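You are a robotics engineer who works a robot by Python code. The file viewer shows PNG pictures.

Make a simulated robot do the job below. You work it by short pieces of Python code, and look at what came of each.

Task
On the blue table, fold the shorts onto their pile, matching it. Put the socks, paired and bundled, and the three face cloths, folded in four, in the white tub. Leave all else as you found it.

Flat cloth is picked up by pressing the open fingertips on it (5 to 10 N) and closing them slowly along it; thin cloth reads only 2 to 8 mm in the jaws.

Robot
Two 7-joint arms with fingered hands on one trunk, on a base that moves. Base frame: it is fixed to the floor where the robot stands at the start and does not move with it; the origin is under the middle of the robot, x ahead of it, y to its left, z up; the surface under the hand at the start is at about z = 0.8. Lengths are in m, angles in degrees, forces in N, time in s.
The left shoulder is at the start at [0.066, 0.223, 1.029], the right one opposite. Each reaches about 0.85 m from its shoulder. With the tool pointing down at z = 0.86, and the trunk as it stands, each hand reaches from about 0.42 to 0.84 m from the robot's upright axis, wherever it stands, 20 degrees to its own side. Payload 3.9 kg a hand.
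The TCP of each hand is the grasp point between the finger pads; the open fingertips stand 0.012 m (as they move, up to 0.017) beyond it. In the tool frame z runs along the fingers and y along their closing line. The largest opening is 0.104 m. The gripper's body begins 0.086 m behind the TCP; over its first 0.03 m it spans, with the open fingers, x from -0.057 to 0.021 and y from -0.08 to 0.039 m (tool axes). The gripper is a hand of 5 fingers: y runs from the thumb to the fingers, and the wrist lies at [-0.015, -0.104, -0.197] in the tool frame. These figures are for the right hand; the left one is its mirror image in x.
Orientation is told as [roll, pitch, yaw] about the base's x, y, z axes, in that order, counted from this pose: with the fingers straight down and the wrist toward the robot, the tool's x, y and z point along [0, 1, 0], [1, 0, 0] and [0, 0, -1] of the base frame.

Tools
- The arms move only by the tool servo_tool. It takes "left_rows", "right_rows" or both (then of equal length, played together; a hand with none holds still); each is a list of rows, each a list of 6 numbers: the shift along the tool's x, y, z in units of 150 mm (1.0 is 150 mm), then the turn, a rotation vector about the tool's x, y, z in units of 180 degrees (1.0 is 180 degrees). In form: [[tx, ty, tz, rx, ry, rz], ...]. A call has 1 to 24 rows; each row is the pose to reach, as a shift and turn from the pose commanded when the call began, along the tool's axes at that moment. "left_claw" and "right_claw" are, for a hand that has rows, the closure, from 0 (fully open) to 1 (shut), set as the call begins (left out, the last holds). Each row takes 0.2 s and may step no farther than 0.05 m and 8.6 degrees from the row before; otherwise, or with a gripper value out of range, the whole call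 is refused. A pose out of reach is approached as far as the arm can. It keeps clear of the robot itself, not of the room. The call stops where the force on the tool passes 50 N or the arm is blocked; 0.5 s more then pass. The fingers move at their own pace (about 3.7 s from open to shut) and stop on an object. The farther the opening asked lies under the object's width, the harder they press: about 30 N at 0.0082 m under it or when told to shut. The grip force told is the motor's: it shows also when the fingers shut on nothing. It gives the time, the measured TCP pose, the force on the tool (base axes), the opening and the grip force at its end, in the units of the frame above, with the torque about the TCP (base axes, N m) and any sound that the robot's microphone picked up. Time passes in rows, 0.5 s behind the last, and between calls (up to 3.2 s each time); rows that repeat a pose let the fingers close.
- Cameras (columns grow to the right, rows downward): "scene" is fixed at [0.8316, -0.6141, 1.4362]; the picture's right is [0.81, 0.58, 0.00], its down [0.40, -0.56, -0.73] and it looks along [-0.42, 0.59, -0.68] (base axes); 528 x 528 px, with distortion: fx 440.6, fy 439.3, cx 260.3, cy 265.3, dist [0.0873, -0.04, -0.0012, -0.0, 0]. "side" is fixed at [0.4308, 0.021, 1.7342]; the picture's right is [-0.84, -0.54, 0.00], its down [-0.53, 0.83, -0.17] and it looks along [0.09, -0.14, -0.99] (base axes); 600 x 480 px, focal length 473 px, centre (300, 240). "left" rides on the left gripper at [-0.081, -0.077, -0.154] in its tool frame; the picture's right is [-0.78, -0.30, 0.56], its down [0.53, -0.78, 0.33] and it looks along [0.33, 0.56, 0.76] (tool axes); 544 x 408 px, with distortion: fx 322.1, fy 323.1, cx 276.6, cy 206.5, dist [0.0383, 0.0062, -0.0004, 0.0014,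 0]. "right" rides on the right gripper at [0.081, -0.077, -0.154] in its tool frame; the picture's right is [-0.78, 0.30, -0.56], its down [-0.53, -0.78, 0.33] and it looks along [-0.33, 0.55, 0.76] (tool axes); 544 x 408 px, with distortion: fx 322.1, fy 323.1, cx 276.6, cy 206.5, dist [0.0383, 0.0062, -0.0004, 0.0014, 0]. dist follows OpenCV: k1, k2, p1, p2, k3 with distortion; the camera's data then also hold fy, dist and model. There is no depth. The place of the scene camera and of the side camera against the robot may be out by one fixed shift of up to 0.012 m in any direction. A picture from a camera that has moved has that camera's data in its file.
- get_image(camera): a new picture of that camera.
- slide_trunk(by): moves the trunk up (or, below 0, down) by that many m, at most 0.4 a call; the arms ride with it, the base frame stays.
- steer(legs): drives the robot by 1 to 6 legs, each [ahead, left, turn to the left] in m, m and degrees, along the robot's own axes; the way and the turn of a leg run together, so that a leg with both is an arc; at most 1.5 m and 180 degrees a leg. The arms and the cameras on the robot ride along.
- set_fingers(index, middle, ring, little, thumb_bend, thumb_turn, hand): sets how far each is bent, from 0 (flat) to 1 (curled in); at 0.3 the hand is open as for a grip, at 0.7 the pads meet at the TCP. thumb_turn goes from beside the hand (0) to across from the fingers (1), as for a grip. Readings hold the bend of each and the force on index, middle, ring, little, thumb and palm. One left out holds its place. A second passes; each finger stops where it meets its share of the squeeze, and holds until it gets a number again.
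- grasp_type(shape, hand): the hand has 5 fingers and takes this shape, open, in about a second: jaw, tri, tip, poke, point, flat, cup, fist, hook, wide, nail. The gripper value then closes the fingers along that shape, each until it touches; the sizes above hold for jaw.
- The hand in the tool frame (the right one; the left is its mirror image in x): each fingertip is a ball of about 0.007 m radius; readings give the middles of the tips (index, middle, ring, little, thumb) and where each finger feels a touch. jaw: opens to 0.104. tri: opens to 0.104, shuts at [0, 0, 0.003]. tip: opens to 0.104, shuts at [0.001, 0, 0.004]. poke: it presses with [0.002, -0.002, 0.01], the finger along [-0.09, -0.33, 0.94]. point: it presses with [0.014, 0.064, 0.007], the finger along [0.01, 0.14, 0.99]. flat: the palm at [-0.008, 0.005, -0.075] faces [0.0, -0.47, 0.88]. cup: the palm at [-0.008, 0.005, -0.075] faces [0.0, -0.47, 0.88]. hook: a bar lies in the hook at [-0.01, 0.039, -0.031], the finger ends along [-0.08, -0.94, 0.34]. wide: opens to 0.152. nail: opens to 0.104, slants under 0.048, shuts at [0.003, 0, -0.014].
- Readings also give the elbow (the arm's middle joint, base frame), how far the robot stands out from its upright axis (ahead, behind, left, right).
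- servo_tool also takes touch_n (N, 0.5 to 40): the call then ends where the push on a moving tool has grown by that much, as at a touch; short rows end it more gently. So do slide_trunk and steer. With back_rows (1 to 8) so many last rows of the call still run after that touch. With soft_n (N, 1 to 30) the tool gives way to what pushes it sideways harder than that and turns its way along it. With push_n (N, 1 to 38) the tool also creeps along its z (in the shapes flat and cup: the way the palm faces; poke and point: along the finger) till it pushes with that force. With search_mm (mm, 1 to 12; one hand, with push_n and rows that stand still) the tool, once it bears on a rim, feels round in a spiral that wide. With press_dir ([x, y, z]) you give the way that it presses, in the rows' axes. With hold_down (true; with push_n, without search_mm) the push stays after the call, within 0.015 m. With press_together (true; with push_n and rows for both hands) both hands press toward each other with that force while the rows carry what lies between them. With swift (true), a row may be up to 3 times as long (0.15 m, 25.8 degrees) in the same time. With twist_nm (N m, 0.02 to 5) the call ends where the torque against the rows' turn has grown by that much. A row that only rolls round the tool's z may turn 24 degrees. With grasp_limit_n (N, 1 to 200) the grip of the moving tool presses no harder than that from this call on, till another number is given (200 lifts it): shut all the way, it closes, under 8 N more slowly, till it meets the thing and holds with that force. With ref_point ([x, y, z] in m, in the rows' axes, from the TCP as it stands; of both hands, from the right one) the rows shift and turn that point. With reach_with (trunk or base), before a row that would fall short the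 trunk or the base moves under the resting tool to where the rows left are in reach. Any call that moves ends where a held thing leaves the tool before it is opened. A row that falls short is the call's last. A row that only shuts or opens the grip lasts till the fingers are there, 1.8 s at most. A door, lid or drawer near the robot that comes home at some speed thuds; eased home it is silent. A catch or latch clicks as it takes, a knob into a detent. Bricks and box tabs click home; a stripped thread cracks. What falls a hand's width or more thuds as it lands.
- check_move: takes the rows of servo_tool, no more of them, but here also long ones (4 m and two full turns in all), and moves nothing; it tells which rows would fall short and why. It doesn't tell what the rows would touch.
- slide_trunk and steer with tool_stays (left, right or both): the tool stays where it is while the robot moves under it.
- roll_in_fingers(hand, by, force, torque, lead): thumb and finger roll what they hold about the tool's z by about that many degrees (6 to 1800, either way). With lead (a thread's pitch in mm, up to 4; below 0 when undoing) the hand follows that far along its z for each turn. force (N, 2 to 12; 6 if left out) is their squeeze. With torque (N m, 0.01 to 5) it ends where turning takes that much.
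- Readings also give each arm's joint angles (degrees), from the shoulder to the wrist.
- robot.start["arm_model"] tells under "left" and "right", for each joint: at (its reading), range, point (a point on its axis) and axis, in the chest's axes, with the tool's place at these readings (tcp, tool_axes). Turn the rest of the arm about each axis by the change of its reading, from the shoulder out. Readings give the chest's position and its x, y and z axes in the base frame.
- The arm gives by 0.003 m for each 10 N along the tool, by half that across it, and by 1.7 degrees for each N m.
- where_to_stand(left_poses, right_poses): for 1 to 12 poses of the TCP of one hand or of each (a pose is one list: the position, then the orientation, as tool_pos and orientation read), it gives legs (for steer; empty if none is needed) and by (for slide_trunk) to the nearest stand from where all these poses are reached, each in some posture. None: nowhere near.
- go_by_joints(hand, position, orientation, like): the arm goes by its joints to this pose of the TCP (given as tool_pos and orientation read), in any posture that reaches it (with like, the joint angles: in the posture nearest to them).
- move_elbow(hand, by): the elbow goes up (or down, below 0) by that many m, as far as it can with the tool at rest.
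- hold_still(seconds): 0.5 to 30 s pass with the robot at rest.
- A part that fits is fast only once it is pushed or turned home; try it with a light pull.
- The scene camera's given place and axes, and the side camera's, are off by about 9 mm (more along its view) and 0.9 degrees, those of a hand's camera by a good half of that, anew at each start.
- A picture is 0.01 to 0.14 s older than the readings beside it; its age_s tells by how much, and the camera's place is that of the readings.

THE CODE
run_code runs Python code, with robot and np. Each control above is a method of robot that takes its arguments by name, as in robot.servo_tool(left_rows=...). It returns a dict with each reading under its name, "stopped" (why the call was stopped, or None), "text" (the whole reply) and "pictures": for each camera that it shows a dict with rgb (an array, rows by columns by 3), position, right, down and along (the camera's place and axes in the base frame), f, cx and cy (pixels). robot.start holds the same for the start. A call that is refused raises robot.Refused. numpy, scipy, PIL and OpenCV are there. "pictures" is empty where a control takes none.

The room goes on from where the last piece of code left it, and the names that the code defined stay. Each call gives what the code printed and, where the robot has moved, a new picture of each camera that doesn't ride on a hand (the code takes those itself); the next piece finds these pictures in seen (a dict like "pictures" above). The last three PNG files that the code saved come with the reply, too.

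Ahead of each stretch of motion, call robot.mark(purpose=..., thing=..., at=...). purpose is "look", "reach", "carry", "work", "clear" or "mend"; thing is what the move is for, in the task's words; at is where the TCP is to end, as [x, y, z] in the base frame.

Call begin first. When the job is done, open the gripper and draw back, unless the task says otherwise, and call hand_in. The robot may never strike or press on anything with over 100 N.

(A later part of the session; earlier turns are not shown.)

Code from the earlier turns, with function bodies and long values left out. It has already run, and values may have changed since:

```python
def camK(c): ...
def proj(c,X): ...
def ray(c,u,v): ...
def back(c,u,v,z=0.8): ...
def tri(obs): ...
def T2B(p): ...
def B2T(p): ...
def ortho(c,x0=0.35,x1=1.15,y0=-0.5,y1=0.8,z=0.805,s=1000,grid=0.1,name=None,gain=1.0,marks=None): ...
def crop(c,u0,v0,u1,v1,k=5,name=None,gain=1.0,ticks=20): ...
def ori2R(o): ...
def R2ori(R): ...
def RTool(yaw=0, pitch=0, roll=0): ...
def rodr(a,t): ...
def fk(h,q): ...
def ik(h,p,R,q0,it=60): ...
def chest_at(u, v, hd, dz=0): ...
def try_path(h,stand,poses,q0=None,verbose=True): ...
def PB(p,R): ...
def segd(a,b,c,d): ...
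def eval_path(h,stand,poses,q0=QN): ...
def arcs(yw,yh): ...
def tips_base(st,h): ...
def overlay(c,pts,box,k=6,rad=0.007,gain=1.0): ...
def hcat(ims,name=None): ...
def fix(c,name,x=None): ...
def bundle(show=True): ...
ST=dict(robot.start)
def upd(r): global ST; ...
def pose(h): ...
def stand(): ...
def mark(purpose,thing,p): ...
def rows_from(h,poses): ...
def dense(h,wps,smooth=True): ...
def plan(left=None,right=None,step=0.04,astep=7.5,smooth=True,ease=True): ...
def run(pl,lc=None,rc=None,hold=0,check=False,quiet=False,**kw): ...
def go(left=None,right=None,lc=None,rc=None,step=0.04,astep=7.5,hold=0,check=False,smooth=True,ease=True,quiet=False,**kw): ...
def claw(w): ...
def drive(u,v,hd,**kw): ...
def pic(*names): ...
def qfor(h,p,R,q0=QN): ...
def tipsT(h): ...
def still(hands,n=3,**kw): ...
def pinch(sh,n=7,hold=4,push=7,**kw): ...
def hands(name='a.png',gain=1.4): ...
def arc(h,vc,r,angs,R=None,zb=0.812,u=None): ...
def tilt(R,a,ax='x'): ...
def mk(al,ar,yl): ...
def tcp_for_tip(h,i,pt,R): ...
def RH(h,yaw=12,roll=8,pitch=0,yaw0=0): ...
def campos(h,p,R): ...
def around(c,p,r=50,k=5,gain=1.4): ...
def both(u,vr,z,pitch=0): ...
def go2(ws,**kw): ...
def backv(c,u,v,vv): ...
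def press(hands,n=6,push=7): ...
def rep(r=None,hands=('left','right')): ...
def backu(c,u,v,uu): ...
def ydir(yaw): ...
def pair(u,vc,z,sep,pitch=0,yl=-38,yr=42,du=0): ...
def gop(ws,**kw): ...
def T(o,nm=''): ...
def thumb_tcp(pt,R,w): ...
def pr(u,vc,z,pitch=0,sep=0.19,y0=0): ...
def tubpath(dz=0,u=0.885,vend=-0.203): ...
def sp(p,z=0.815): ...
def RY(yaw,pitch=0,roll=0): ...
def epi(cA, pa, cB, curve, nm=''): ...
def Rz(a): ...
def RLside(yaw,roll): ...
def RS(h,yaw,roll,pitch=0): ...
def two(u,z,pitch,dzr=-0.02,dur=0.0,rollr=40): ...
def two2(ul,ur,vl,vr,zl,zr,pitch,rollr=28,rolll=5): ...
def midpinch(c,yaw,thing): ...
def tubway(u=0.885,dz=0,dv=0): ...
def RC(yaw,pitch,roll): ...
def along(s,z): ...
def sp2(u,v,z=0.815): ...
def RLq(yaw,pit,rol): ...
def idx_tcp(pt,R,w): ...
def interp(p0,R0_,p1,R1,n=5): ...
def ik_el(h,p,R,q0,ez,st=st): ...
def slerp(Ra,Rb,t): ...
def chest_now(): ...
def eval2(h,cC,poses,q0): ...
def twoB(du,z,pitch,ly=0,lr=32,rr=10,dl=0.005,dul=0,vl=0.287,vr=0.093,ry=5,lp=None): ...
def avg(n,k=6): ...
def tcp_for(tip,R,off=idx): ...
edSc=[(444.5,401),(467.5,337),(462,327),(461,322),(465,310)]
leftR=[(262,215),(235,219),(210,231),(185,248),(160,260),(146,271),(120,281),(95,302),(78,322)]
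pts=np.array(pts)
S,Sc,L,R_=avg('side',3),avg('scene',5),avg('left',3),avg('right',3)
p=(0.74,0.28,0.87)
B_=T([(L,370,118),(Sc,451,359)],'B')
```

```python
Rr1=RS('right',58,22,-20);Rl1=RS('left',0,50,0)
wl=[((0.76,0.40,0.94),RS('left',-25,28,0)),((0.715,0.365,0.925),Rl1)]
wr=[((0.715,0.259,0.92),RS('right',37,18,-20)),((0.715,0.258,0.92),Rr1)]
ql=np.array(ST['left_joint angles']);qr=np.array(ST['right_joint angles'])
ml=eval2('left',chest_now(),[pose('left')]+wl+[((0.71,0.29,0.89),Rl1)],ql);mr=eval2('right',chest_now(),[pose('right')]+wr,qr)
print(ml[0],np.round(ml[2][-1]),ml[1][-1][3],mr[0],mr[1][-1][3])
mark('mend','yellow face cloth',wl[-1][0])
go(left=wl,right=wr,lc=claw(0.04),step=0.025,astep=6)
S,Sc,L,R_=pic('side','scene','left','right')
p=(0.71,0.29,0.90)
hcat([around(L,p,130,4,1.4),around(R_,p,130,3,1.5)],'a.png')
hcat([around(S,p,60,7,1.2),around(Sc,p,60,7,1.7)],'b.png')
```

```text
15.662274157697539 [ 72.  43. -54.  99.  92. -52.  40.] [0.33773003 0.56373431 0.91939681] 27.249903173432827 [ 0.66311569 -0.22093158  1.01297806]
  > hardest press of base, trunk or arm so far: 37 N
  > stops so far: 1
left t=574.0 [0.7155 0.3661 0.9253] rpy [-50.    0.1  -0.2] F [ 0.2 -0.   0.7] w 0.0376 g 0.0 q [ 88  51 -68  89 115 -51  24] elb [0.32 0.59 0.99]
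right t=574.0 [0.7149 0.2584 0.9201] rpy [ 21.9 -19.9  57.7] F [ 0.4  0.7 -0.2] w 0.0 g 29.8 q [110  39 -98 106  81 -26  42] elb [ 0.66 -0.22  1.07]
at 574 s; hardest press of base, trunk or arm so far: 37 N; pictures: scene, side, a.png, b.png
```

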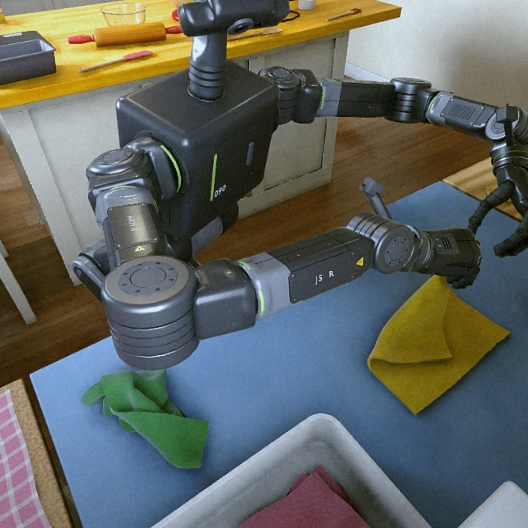

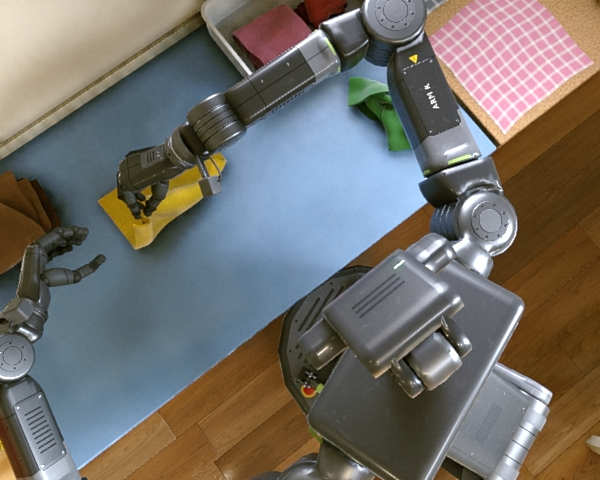

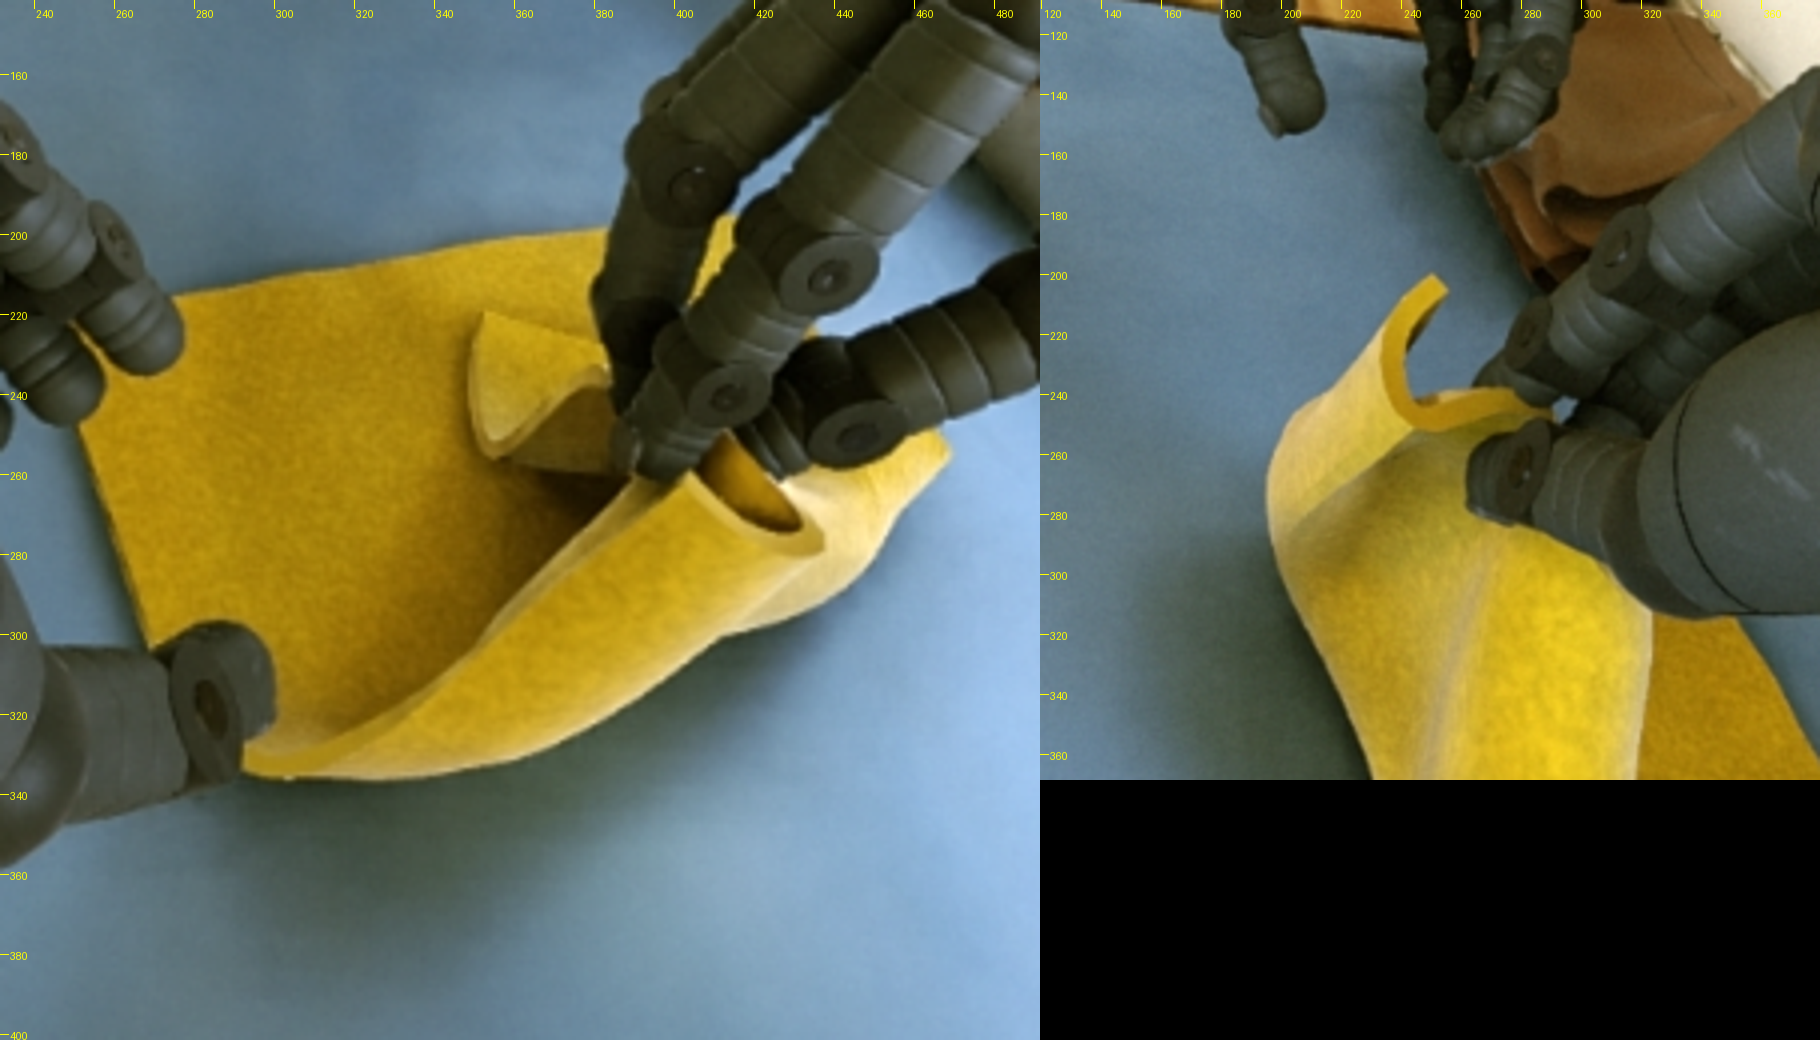

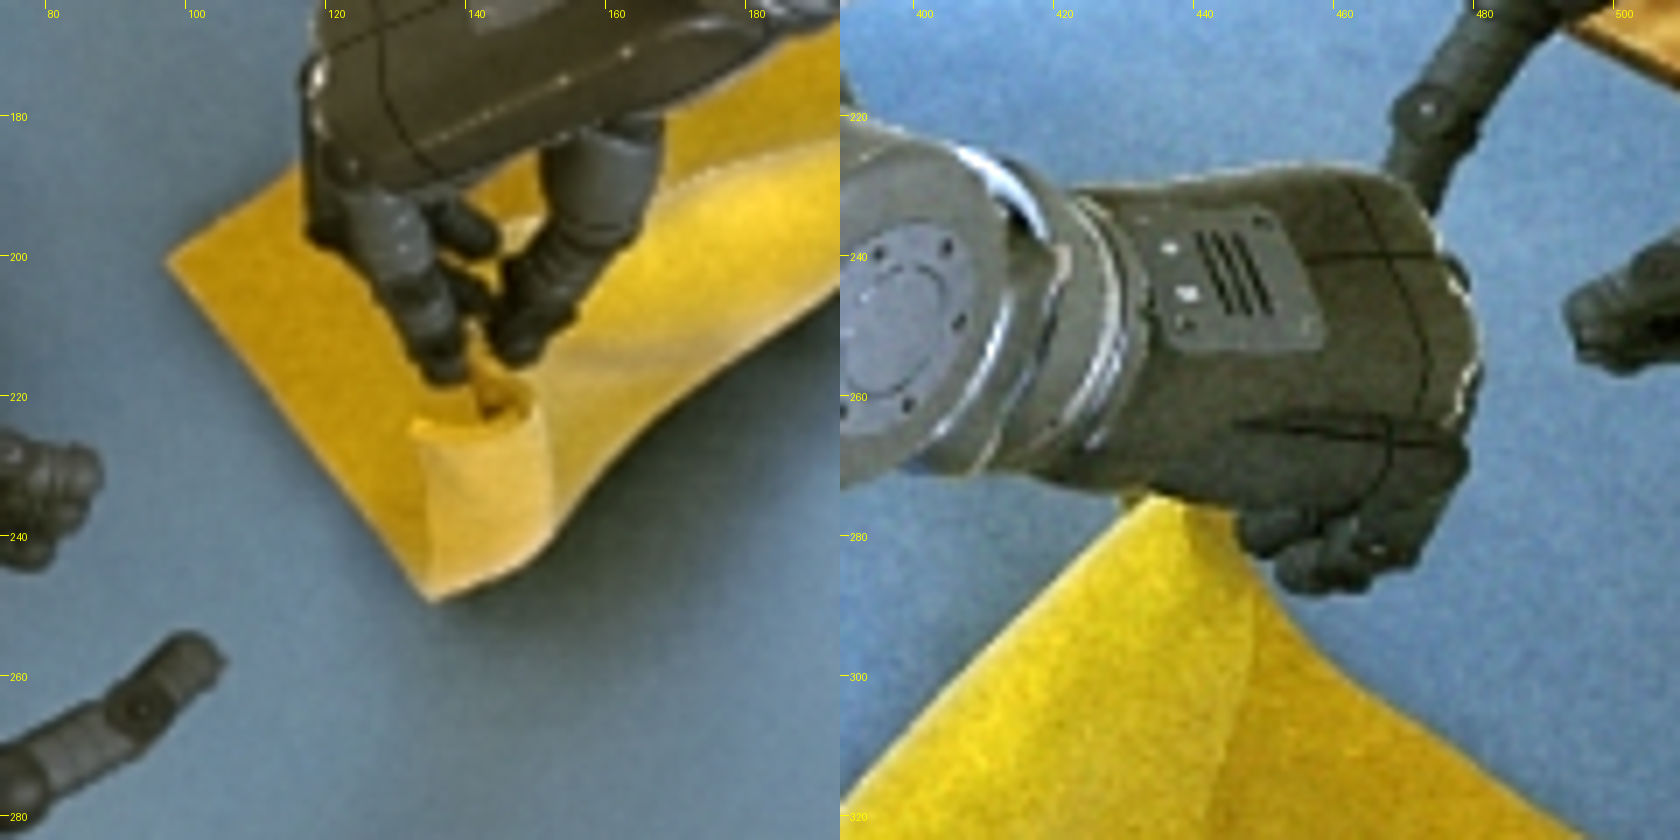

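```python
A_=T([(L,404,260),(R_,252,202),(S,132.5,225)],'A')
T([(L,436,276),(R_,243,251),(S,149,222)],'apex')
T([(L,420,273),(R_,234,227),(S,142,226)],'mid')
for px in [(390,272),(370,289),(350,303),(330,320)]:
    epi(L,px,S,[(132.5,225),(134,231),(135,240),(135,249)],'left %s'%(px,))
print(tipsT('right'),tipsT('left'))
```

```text
A [0.698 0.286 0.937] [[-1.0, 0.8], [-1.3, -1.5], [0.3, -0.8]]
apex [0.688 0.261 0.927] [[-2.0, -0.3], [-2.4, -3.1], [0.9, -0.9]]
mid [0.689 0.275 0.93 ] [[-0.7, 3.5], [2.4, -3.0], [0.6, -0.7]]
left (390, 272) [0.697 0.29  0.926] err 0.0 [133.2 227.7]
left (370, 289) [0.695 0.297 0.908] err 0.1 [134.2 232.8]
left (350, 303) [0.694 0.304 0.89 ] err 0.3 [134.7 237.3]
left (330, 320) [0.691 0.313 0.87 ] err 0.1 [135.  243.6]
[[0.71135095 0.26938125 0.92036681]
 [0.72512012 0.25875629 0.91398086]
 [0.73899302 0.24661846 0.91009299]
 [0.75481819 0.23708994 0.91632688]
 [0.7091481  0.25592433 0.91537893]] [[0.74223878 0.35866038 0.92639341]
 [0.74205847 0.3704954  0.91400149]
 [0.74359051 0.38436282 0.90462239]
 [0.74614802 0.40299817 0.90028961]
 [0.68794819 0.36291883 0.92350592]]
at 574 s; hardest press of base, trunk or arm so far: 37 N; pictures: none, as the robot has not moved
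```

```python
Rl2=RS('left',0,58,0);G=np.array([0.694,0.2865,0.899])
mark('mend','yellow face cloth',G)
r=go(left=[((0.697,0.325,0.903),Rl2),(G,Rl2)],lc=claw(0.032),step=0.012,touch_n=3)
print(tipsT('left'))
S,Sc,L,R_=pic('side','scene','left','right')
p=(0.70,0.285,0.905)
hcat([around(L,p,110,4,1.4),around(R_,p,110,3,1.5),around(S,p,35,6,1.2)],'a.png')
```

```text
> hardest press of base, trunk or arm so far: 37 N
  > stops so far: 1
left t=578.1 [0.6936 0.2866 0.8987] rpy [-58.1   0.2  -0.2] F [-0.2 -0.1  1. ] w 0.0334 g 0.0 q [ 83  51 -72 101 112 -36  34] elb [0.31 0.59 0.97]
[[0.71668368 0.28041145 0.90272214]
 [0.71645729 0.28882052 0.88675447]
 [0.71696029 0.30081874 0.87561133]
 [0.71990067 0.31977959 0.86820996]
 [0.67067431 0.28339185 0.89721716]]
at 578 s; hardest press of base, trunk or arm so far: 37 N; pictures: scene, side, a.png
```

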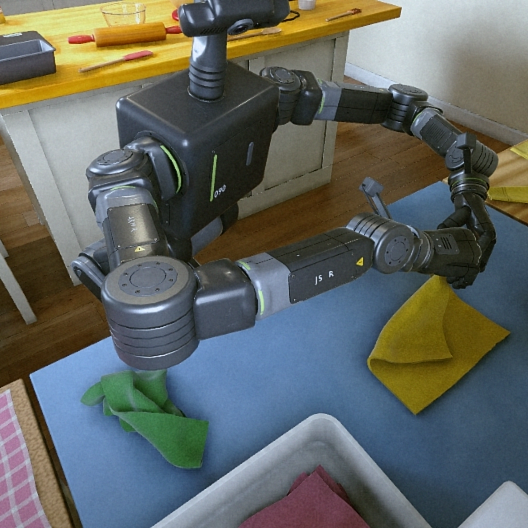

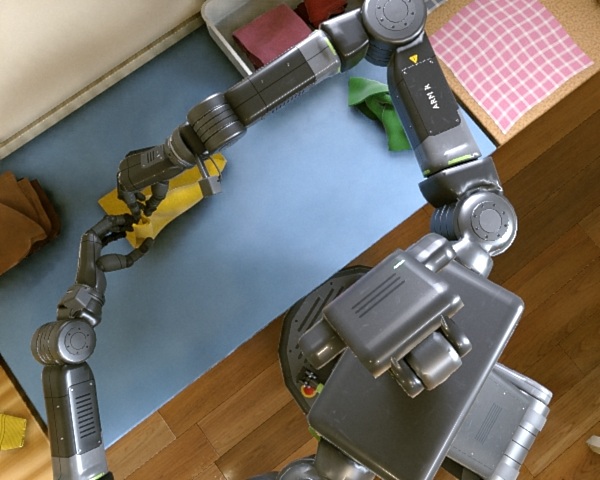

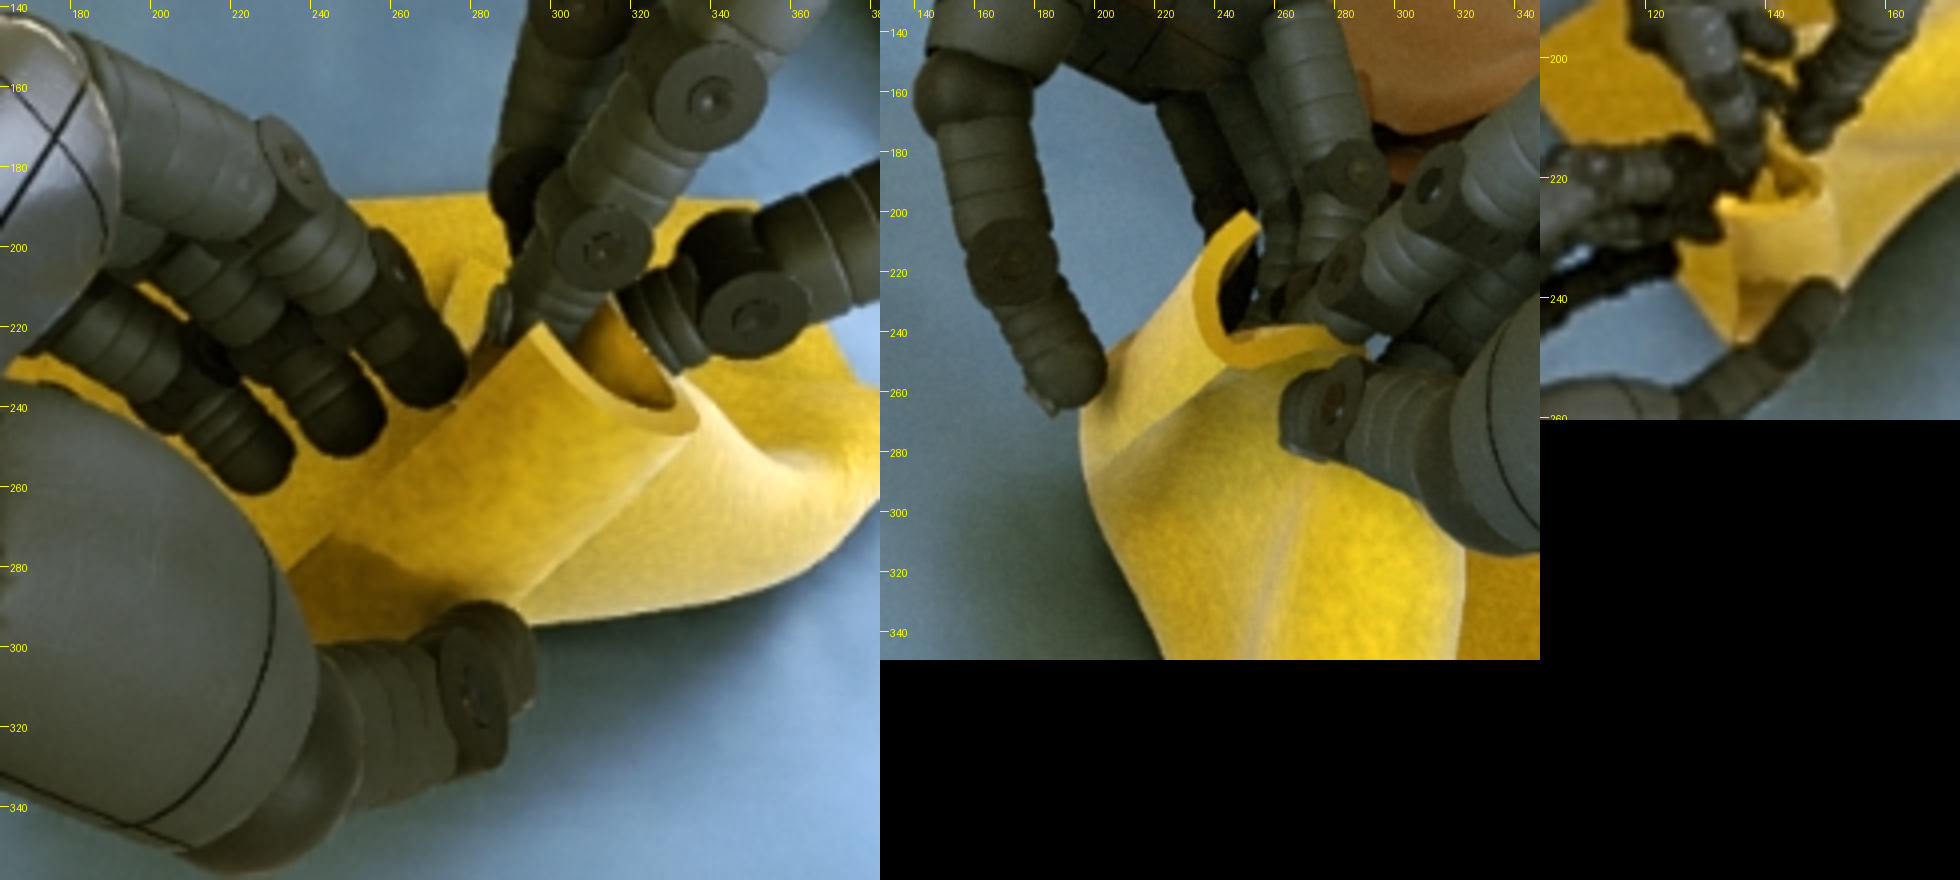

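```python
pinch({'left':(-0.003,0,0)},n=2,hold=1,push=0)
p0,R0r=pose('right')
mark('clear','yellow face cloth',(0.76,0.17,0.95))
go(right=[(p0+np.array([-0.003,-0.006,0.002]),R0r)],rc=claw(0.016),hold=3,step=0.004,quiet=True)
go(right=[(p0+np.array([0.0,-0.015,0.035]),R0r),((0.775,0.17,0.955),RS('right',50,8,-5))],step=0.025)
```

```text
> hardest press of base, trunk or arm so far: 37 N
  > stops so far: 1
left t=579.2 [0.6911 0.2863 0.8984] rpy [-58.1   0.2  -0.2] F [-0.2 -0.1  0.6] w 0.0106 g 0.1 q [ 83  51 -72 102 111 -36  34] elb [0.31 0.59 0.97]
  > hardest press of base, trunk or arm so far: 37 N
  > stops so far: 1
right t=583.3 [0.7756 0.1712 0.9551] rpy [ 8.  -4.8 50.3] F [ 0.4  0.4 -0.2] w 0.016 g 0.1 q [ 123   41 -100  100   92  -51   34] elb [ 0.64 -0.24  1.13]
at 583 s; hardest press of base, trunk or arm so far: 37 N; pictures: scene, side
```

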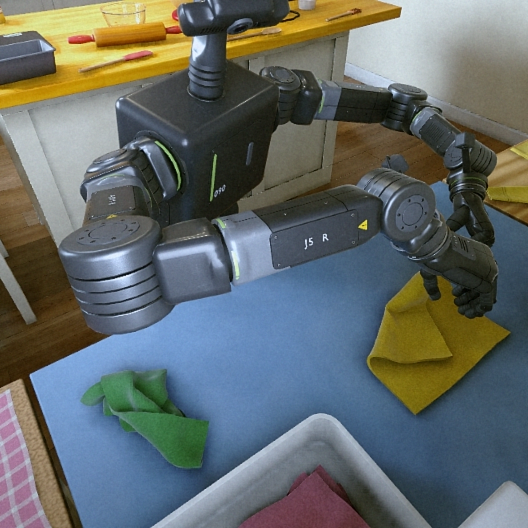

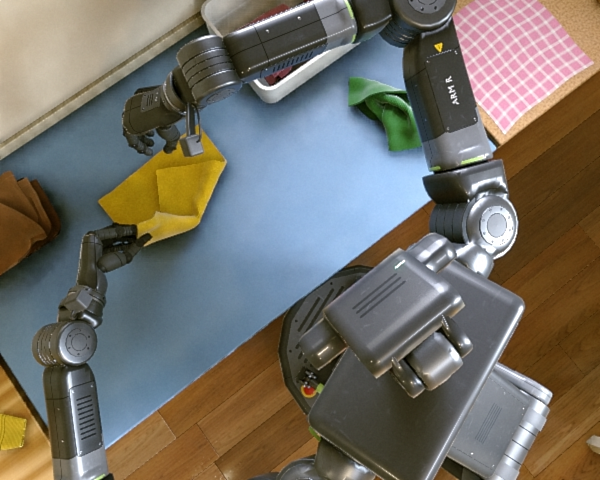

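```python
S,Sc,L,R_=pic('side','scene','left','right')
hcat([crop(L,150,100,544,408,2,gain=1.3,ticks=20),crop(R_,0,60,450,408,2,gain=1.4,ticks=20)],'a.png')
hcat([crop(Sc,355,240,520,425,5,gain=1.7,ticks=10),crop(S,85,110,245,280,5,gain=1.2,ticks=10)],'b.png')
```

```text
at 583 s; hardest press of base, trunk or arm so far: 37 N; pictures: a.png, b.png
```

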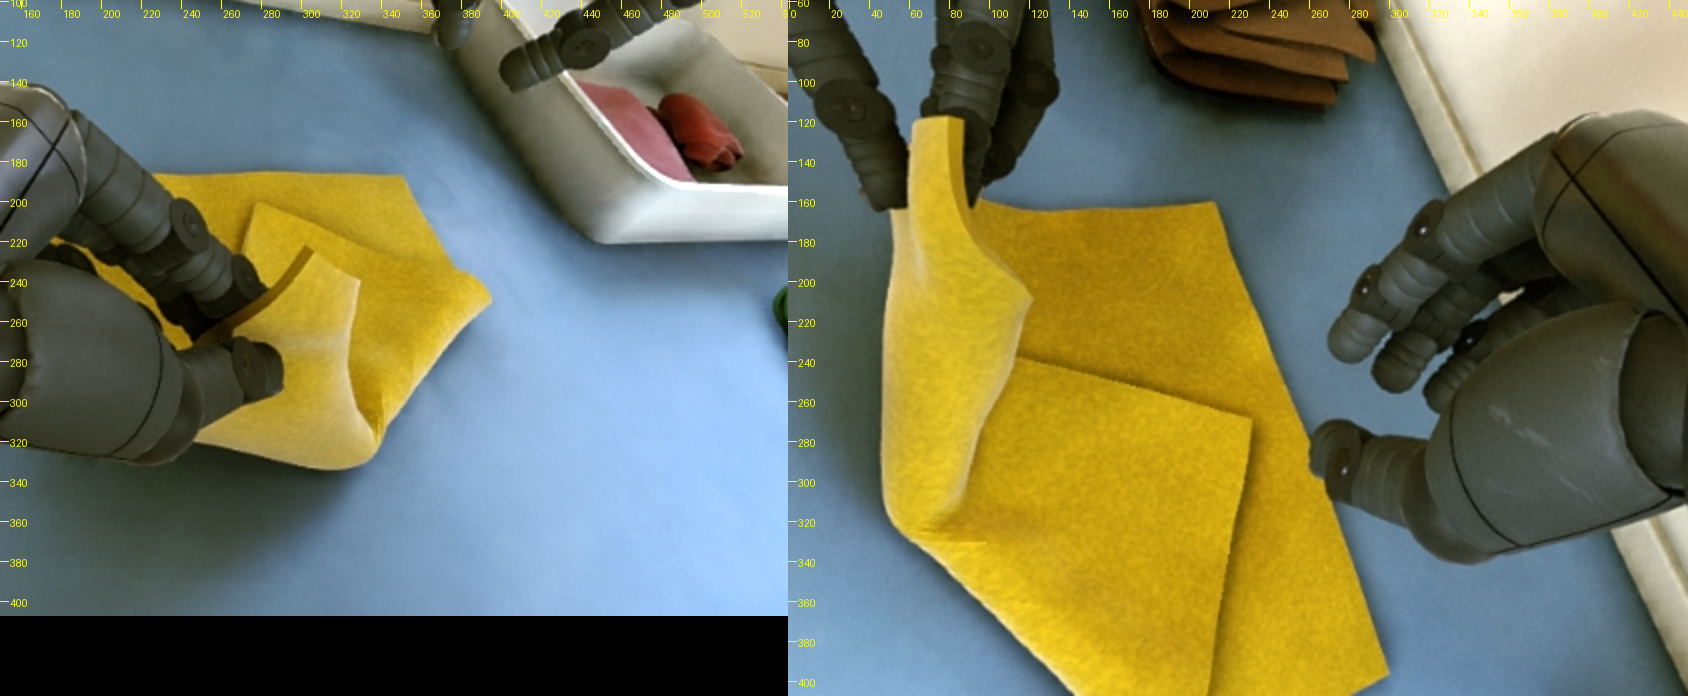

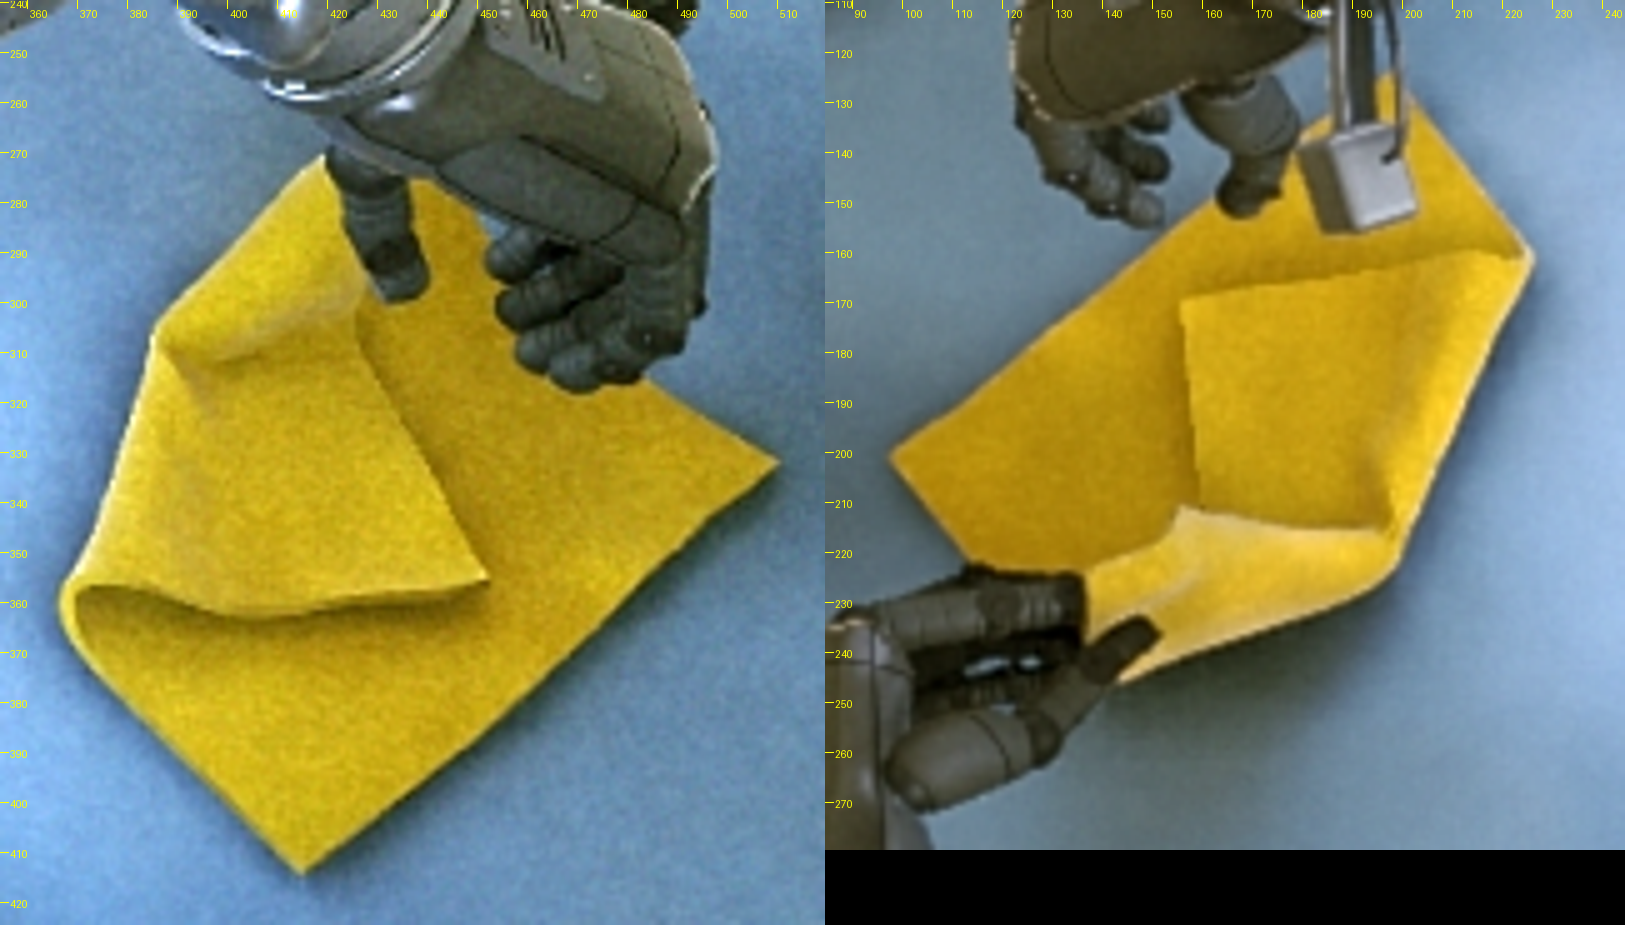

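```python
print(ST['left_finger_force'],ST['left_gripper_width'])
mark('mend','yellow face cloth',(0.69,0.327,0.974))
go(left=[((0.69,0.327,0.974),RS('left',0,58,-5))],right=[((0.80,0.185,0.935),RS('right',57,15,8))],rc=claw(0.03),step=0.014)
S,Sc,L,R_=pic('side','scene','left','right')
hcat([crop(L,150,100,544,408,2,gain=1.3,ticks=20),crop(R_,0,60,450,408,2,gain=1.4,ticks=20)],'a.png')
hcat([crop(Sc,355,240,520,425,5,gain=1.7,ticks=10),crop(S,85,110,245,280,5,gain=1.2,ticks=10)],'b.png')
```

```text
30.4 0.0
  > hardest press of base, trunk or arm so far: 37 N
  > stops so far: 1
left t=585.3 [0.6894 0.327  0.9743] rpy [-57.9  -5.3   0.1] F [ 0.2 -0.5  0.8] w 0.0 g 30.3 q [ 87  55 -66 100 118 -42  29] elb [0.3  0.6  0.99]
right t=585.3 [0.8001 0.1856 0.9352] rpy [15.1  7.6 57.1] F [0.4 0.8 0. ] w 0.0285 g 0.1 q [117  31 -96  76 112 -63  12] elb [ 0.66 -0.18  1.11]
at 586 s; hardest press of base, trunk or arm so far: 37 N; pictures: scene, side, a.png, b.png
```

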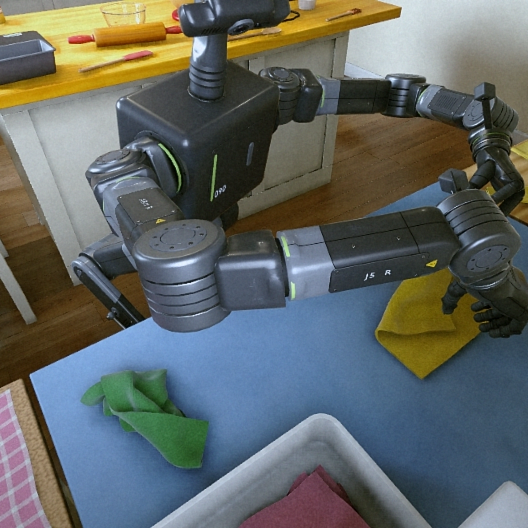

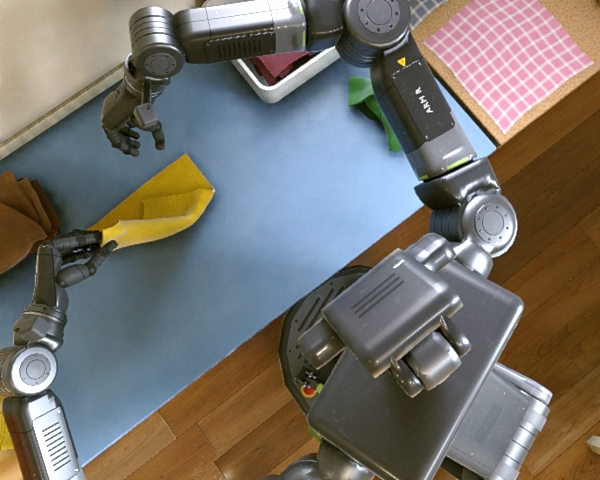

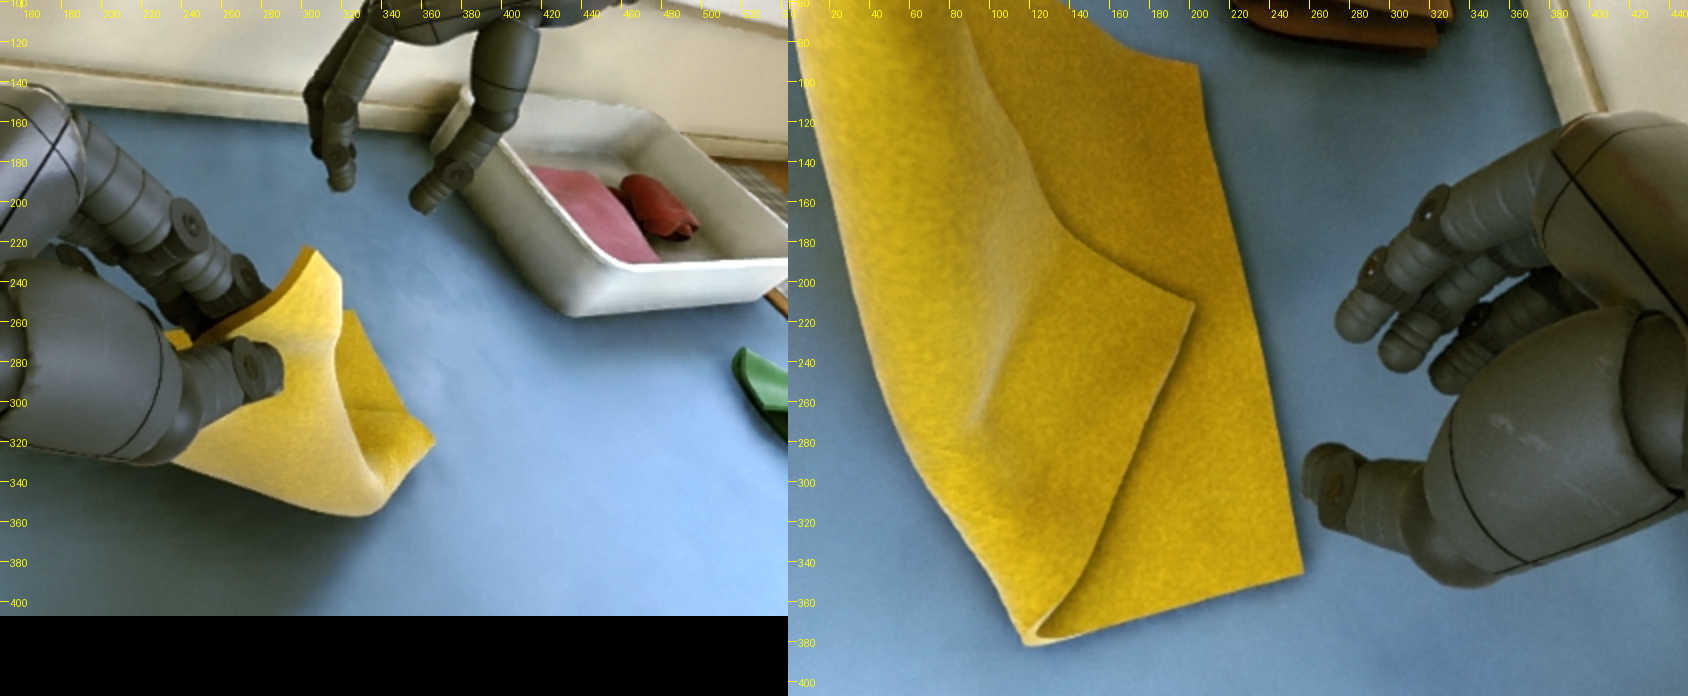

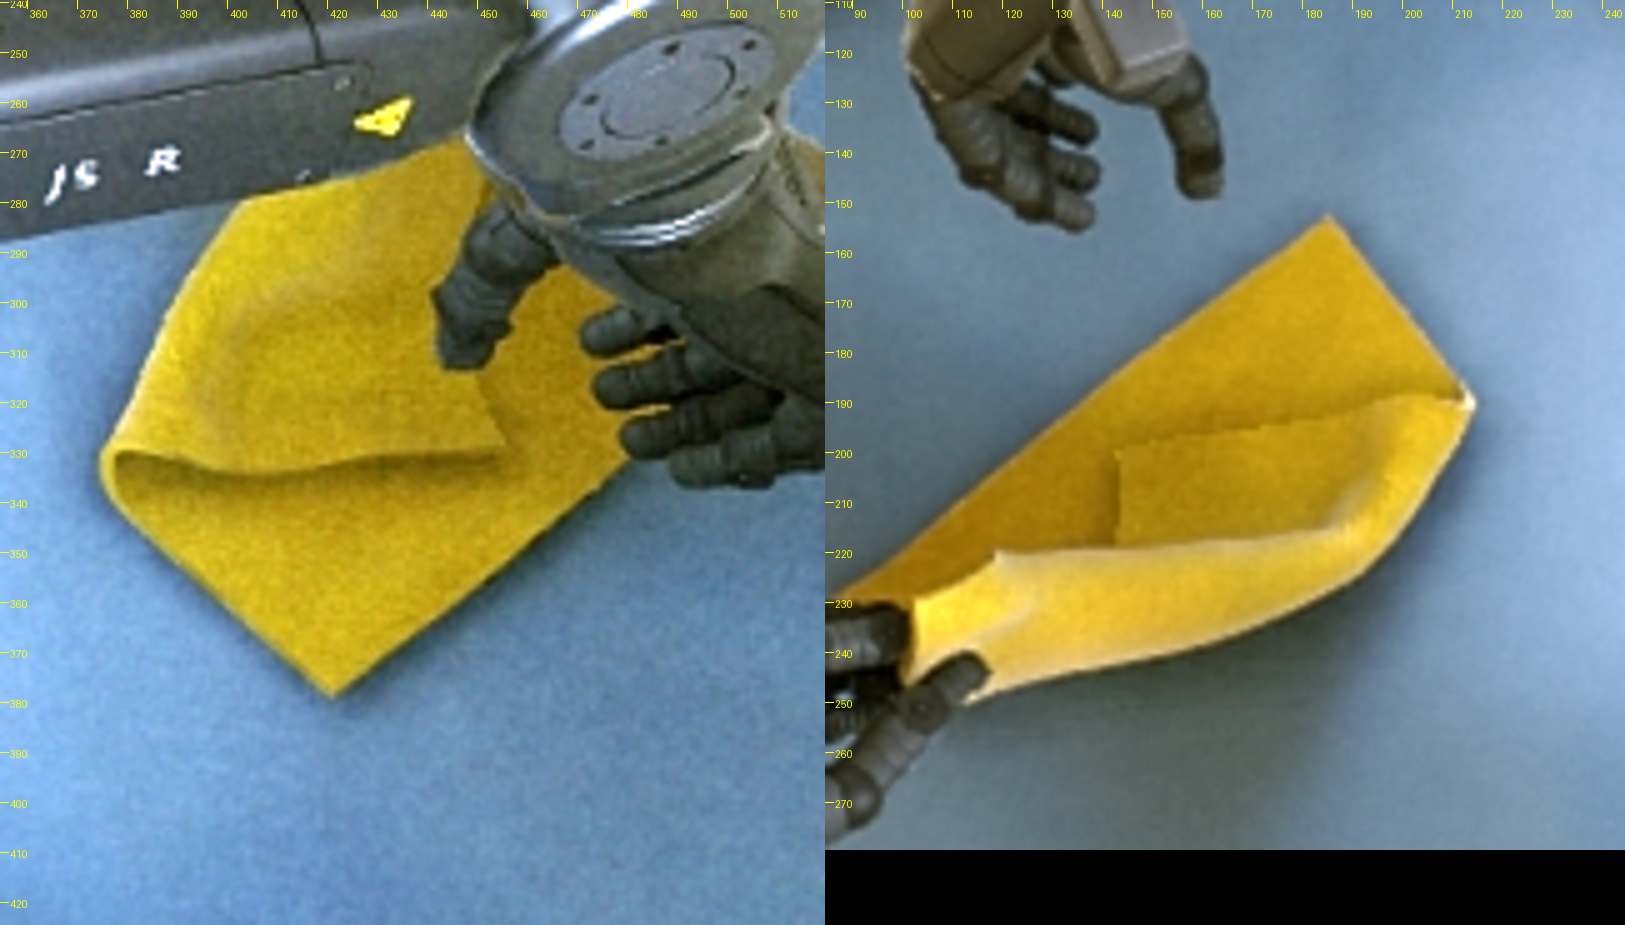

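```python
T([(R_,203,211),(Sc,456,329),(S,142.5,199.5)],'B')
mark('mend','yellow face cloth',(0.725,0.315,1.008))
go(left=[((0.725,0.315,1.008),RS('left',0,58,-5))],step=0.012)
S,Sc,L,R_=pic('side','scene','left','right')
hcat([crop(L,150,100,544,408,2,gain=1.3,ticks=20),crop(R_,0,60,450,408,2,gain=1.4,ticks=20)],'a.png')
hcat([crop(Sc,355,240,520,425,5,gain=1.7,ticks=10),crop(S,85,110,245,280,5,gain=1.2,ticks=10)],'b.png')
```

```text
B [0.776 0.26  0.81 ] [[0.3, -0.3], [0.6, -0.1], [0.7, 0.2]]
  > hardest press of base, trunk or arm so far: 37 N
  > stops so far: 1
left t=587.7 [0.7259 0.315  1.0081] rpy [-58.3  -4.9   0. ] F [-0.1 -0.1  0.8] w 0.0 g 29.6 q [ 92  48 -66  92 117 -46  32] elb [0.34 0.58 1.  ]
at 588 s; hardest press of base, trunk or arm so far: 37 N; pictures: scene, side, a.png, b.png
```

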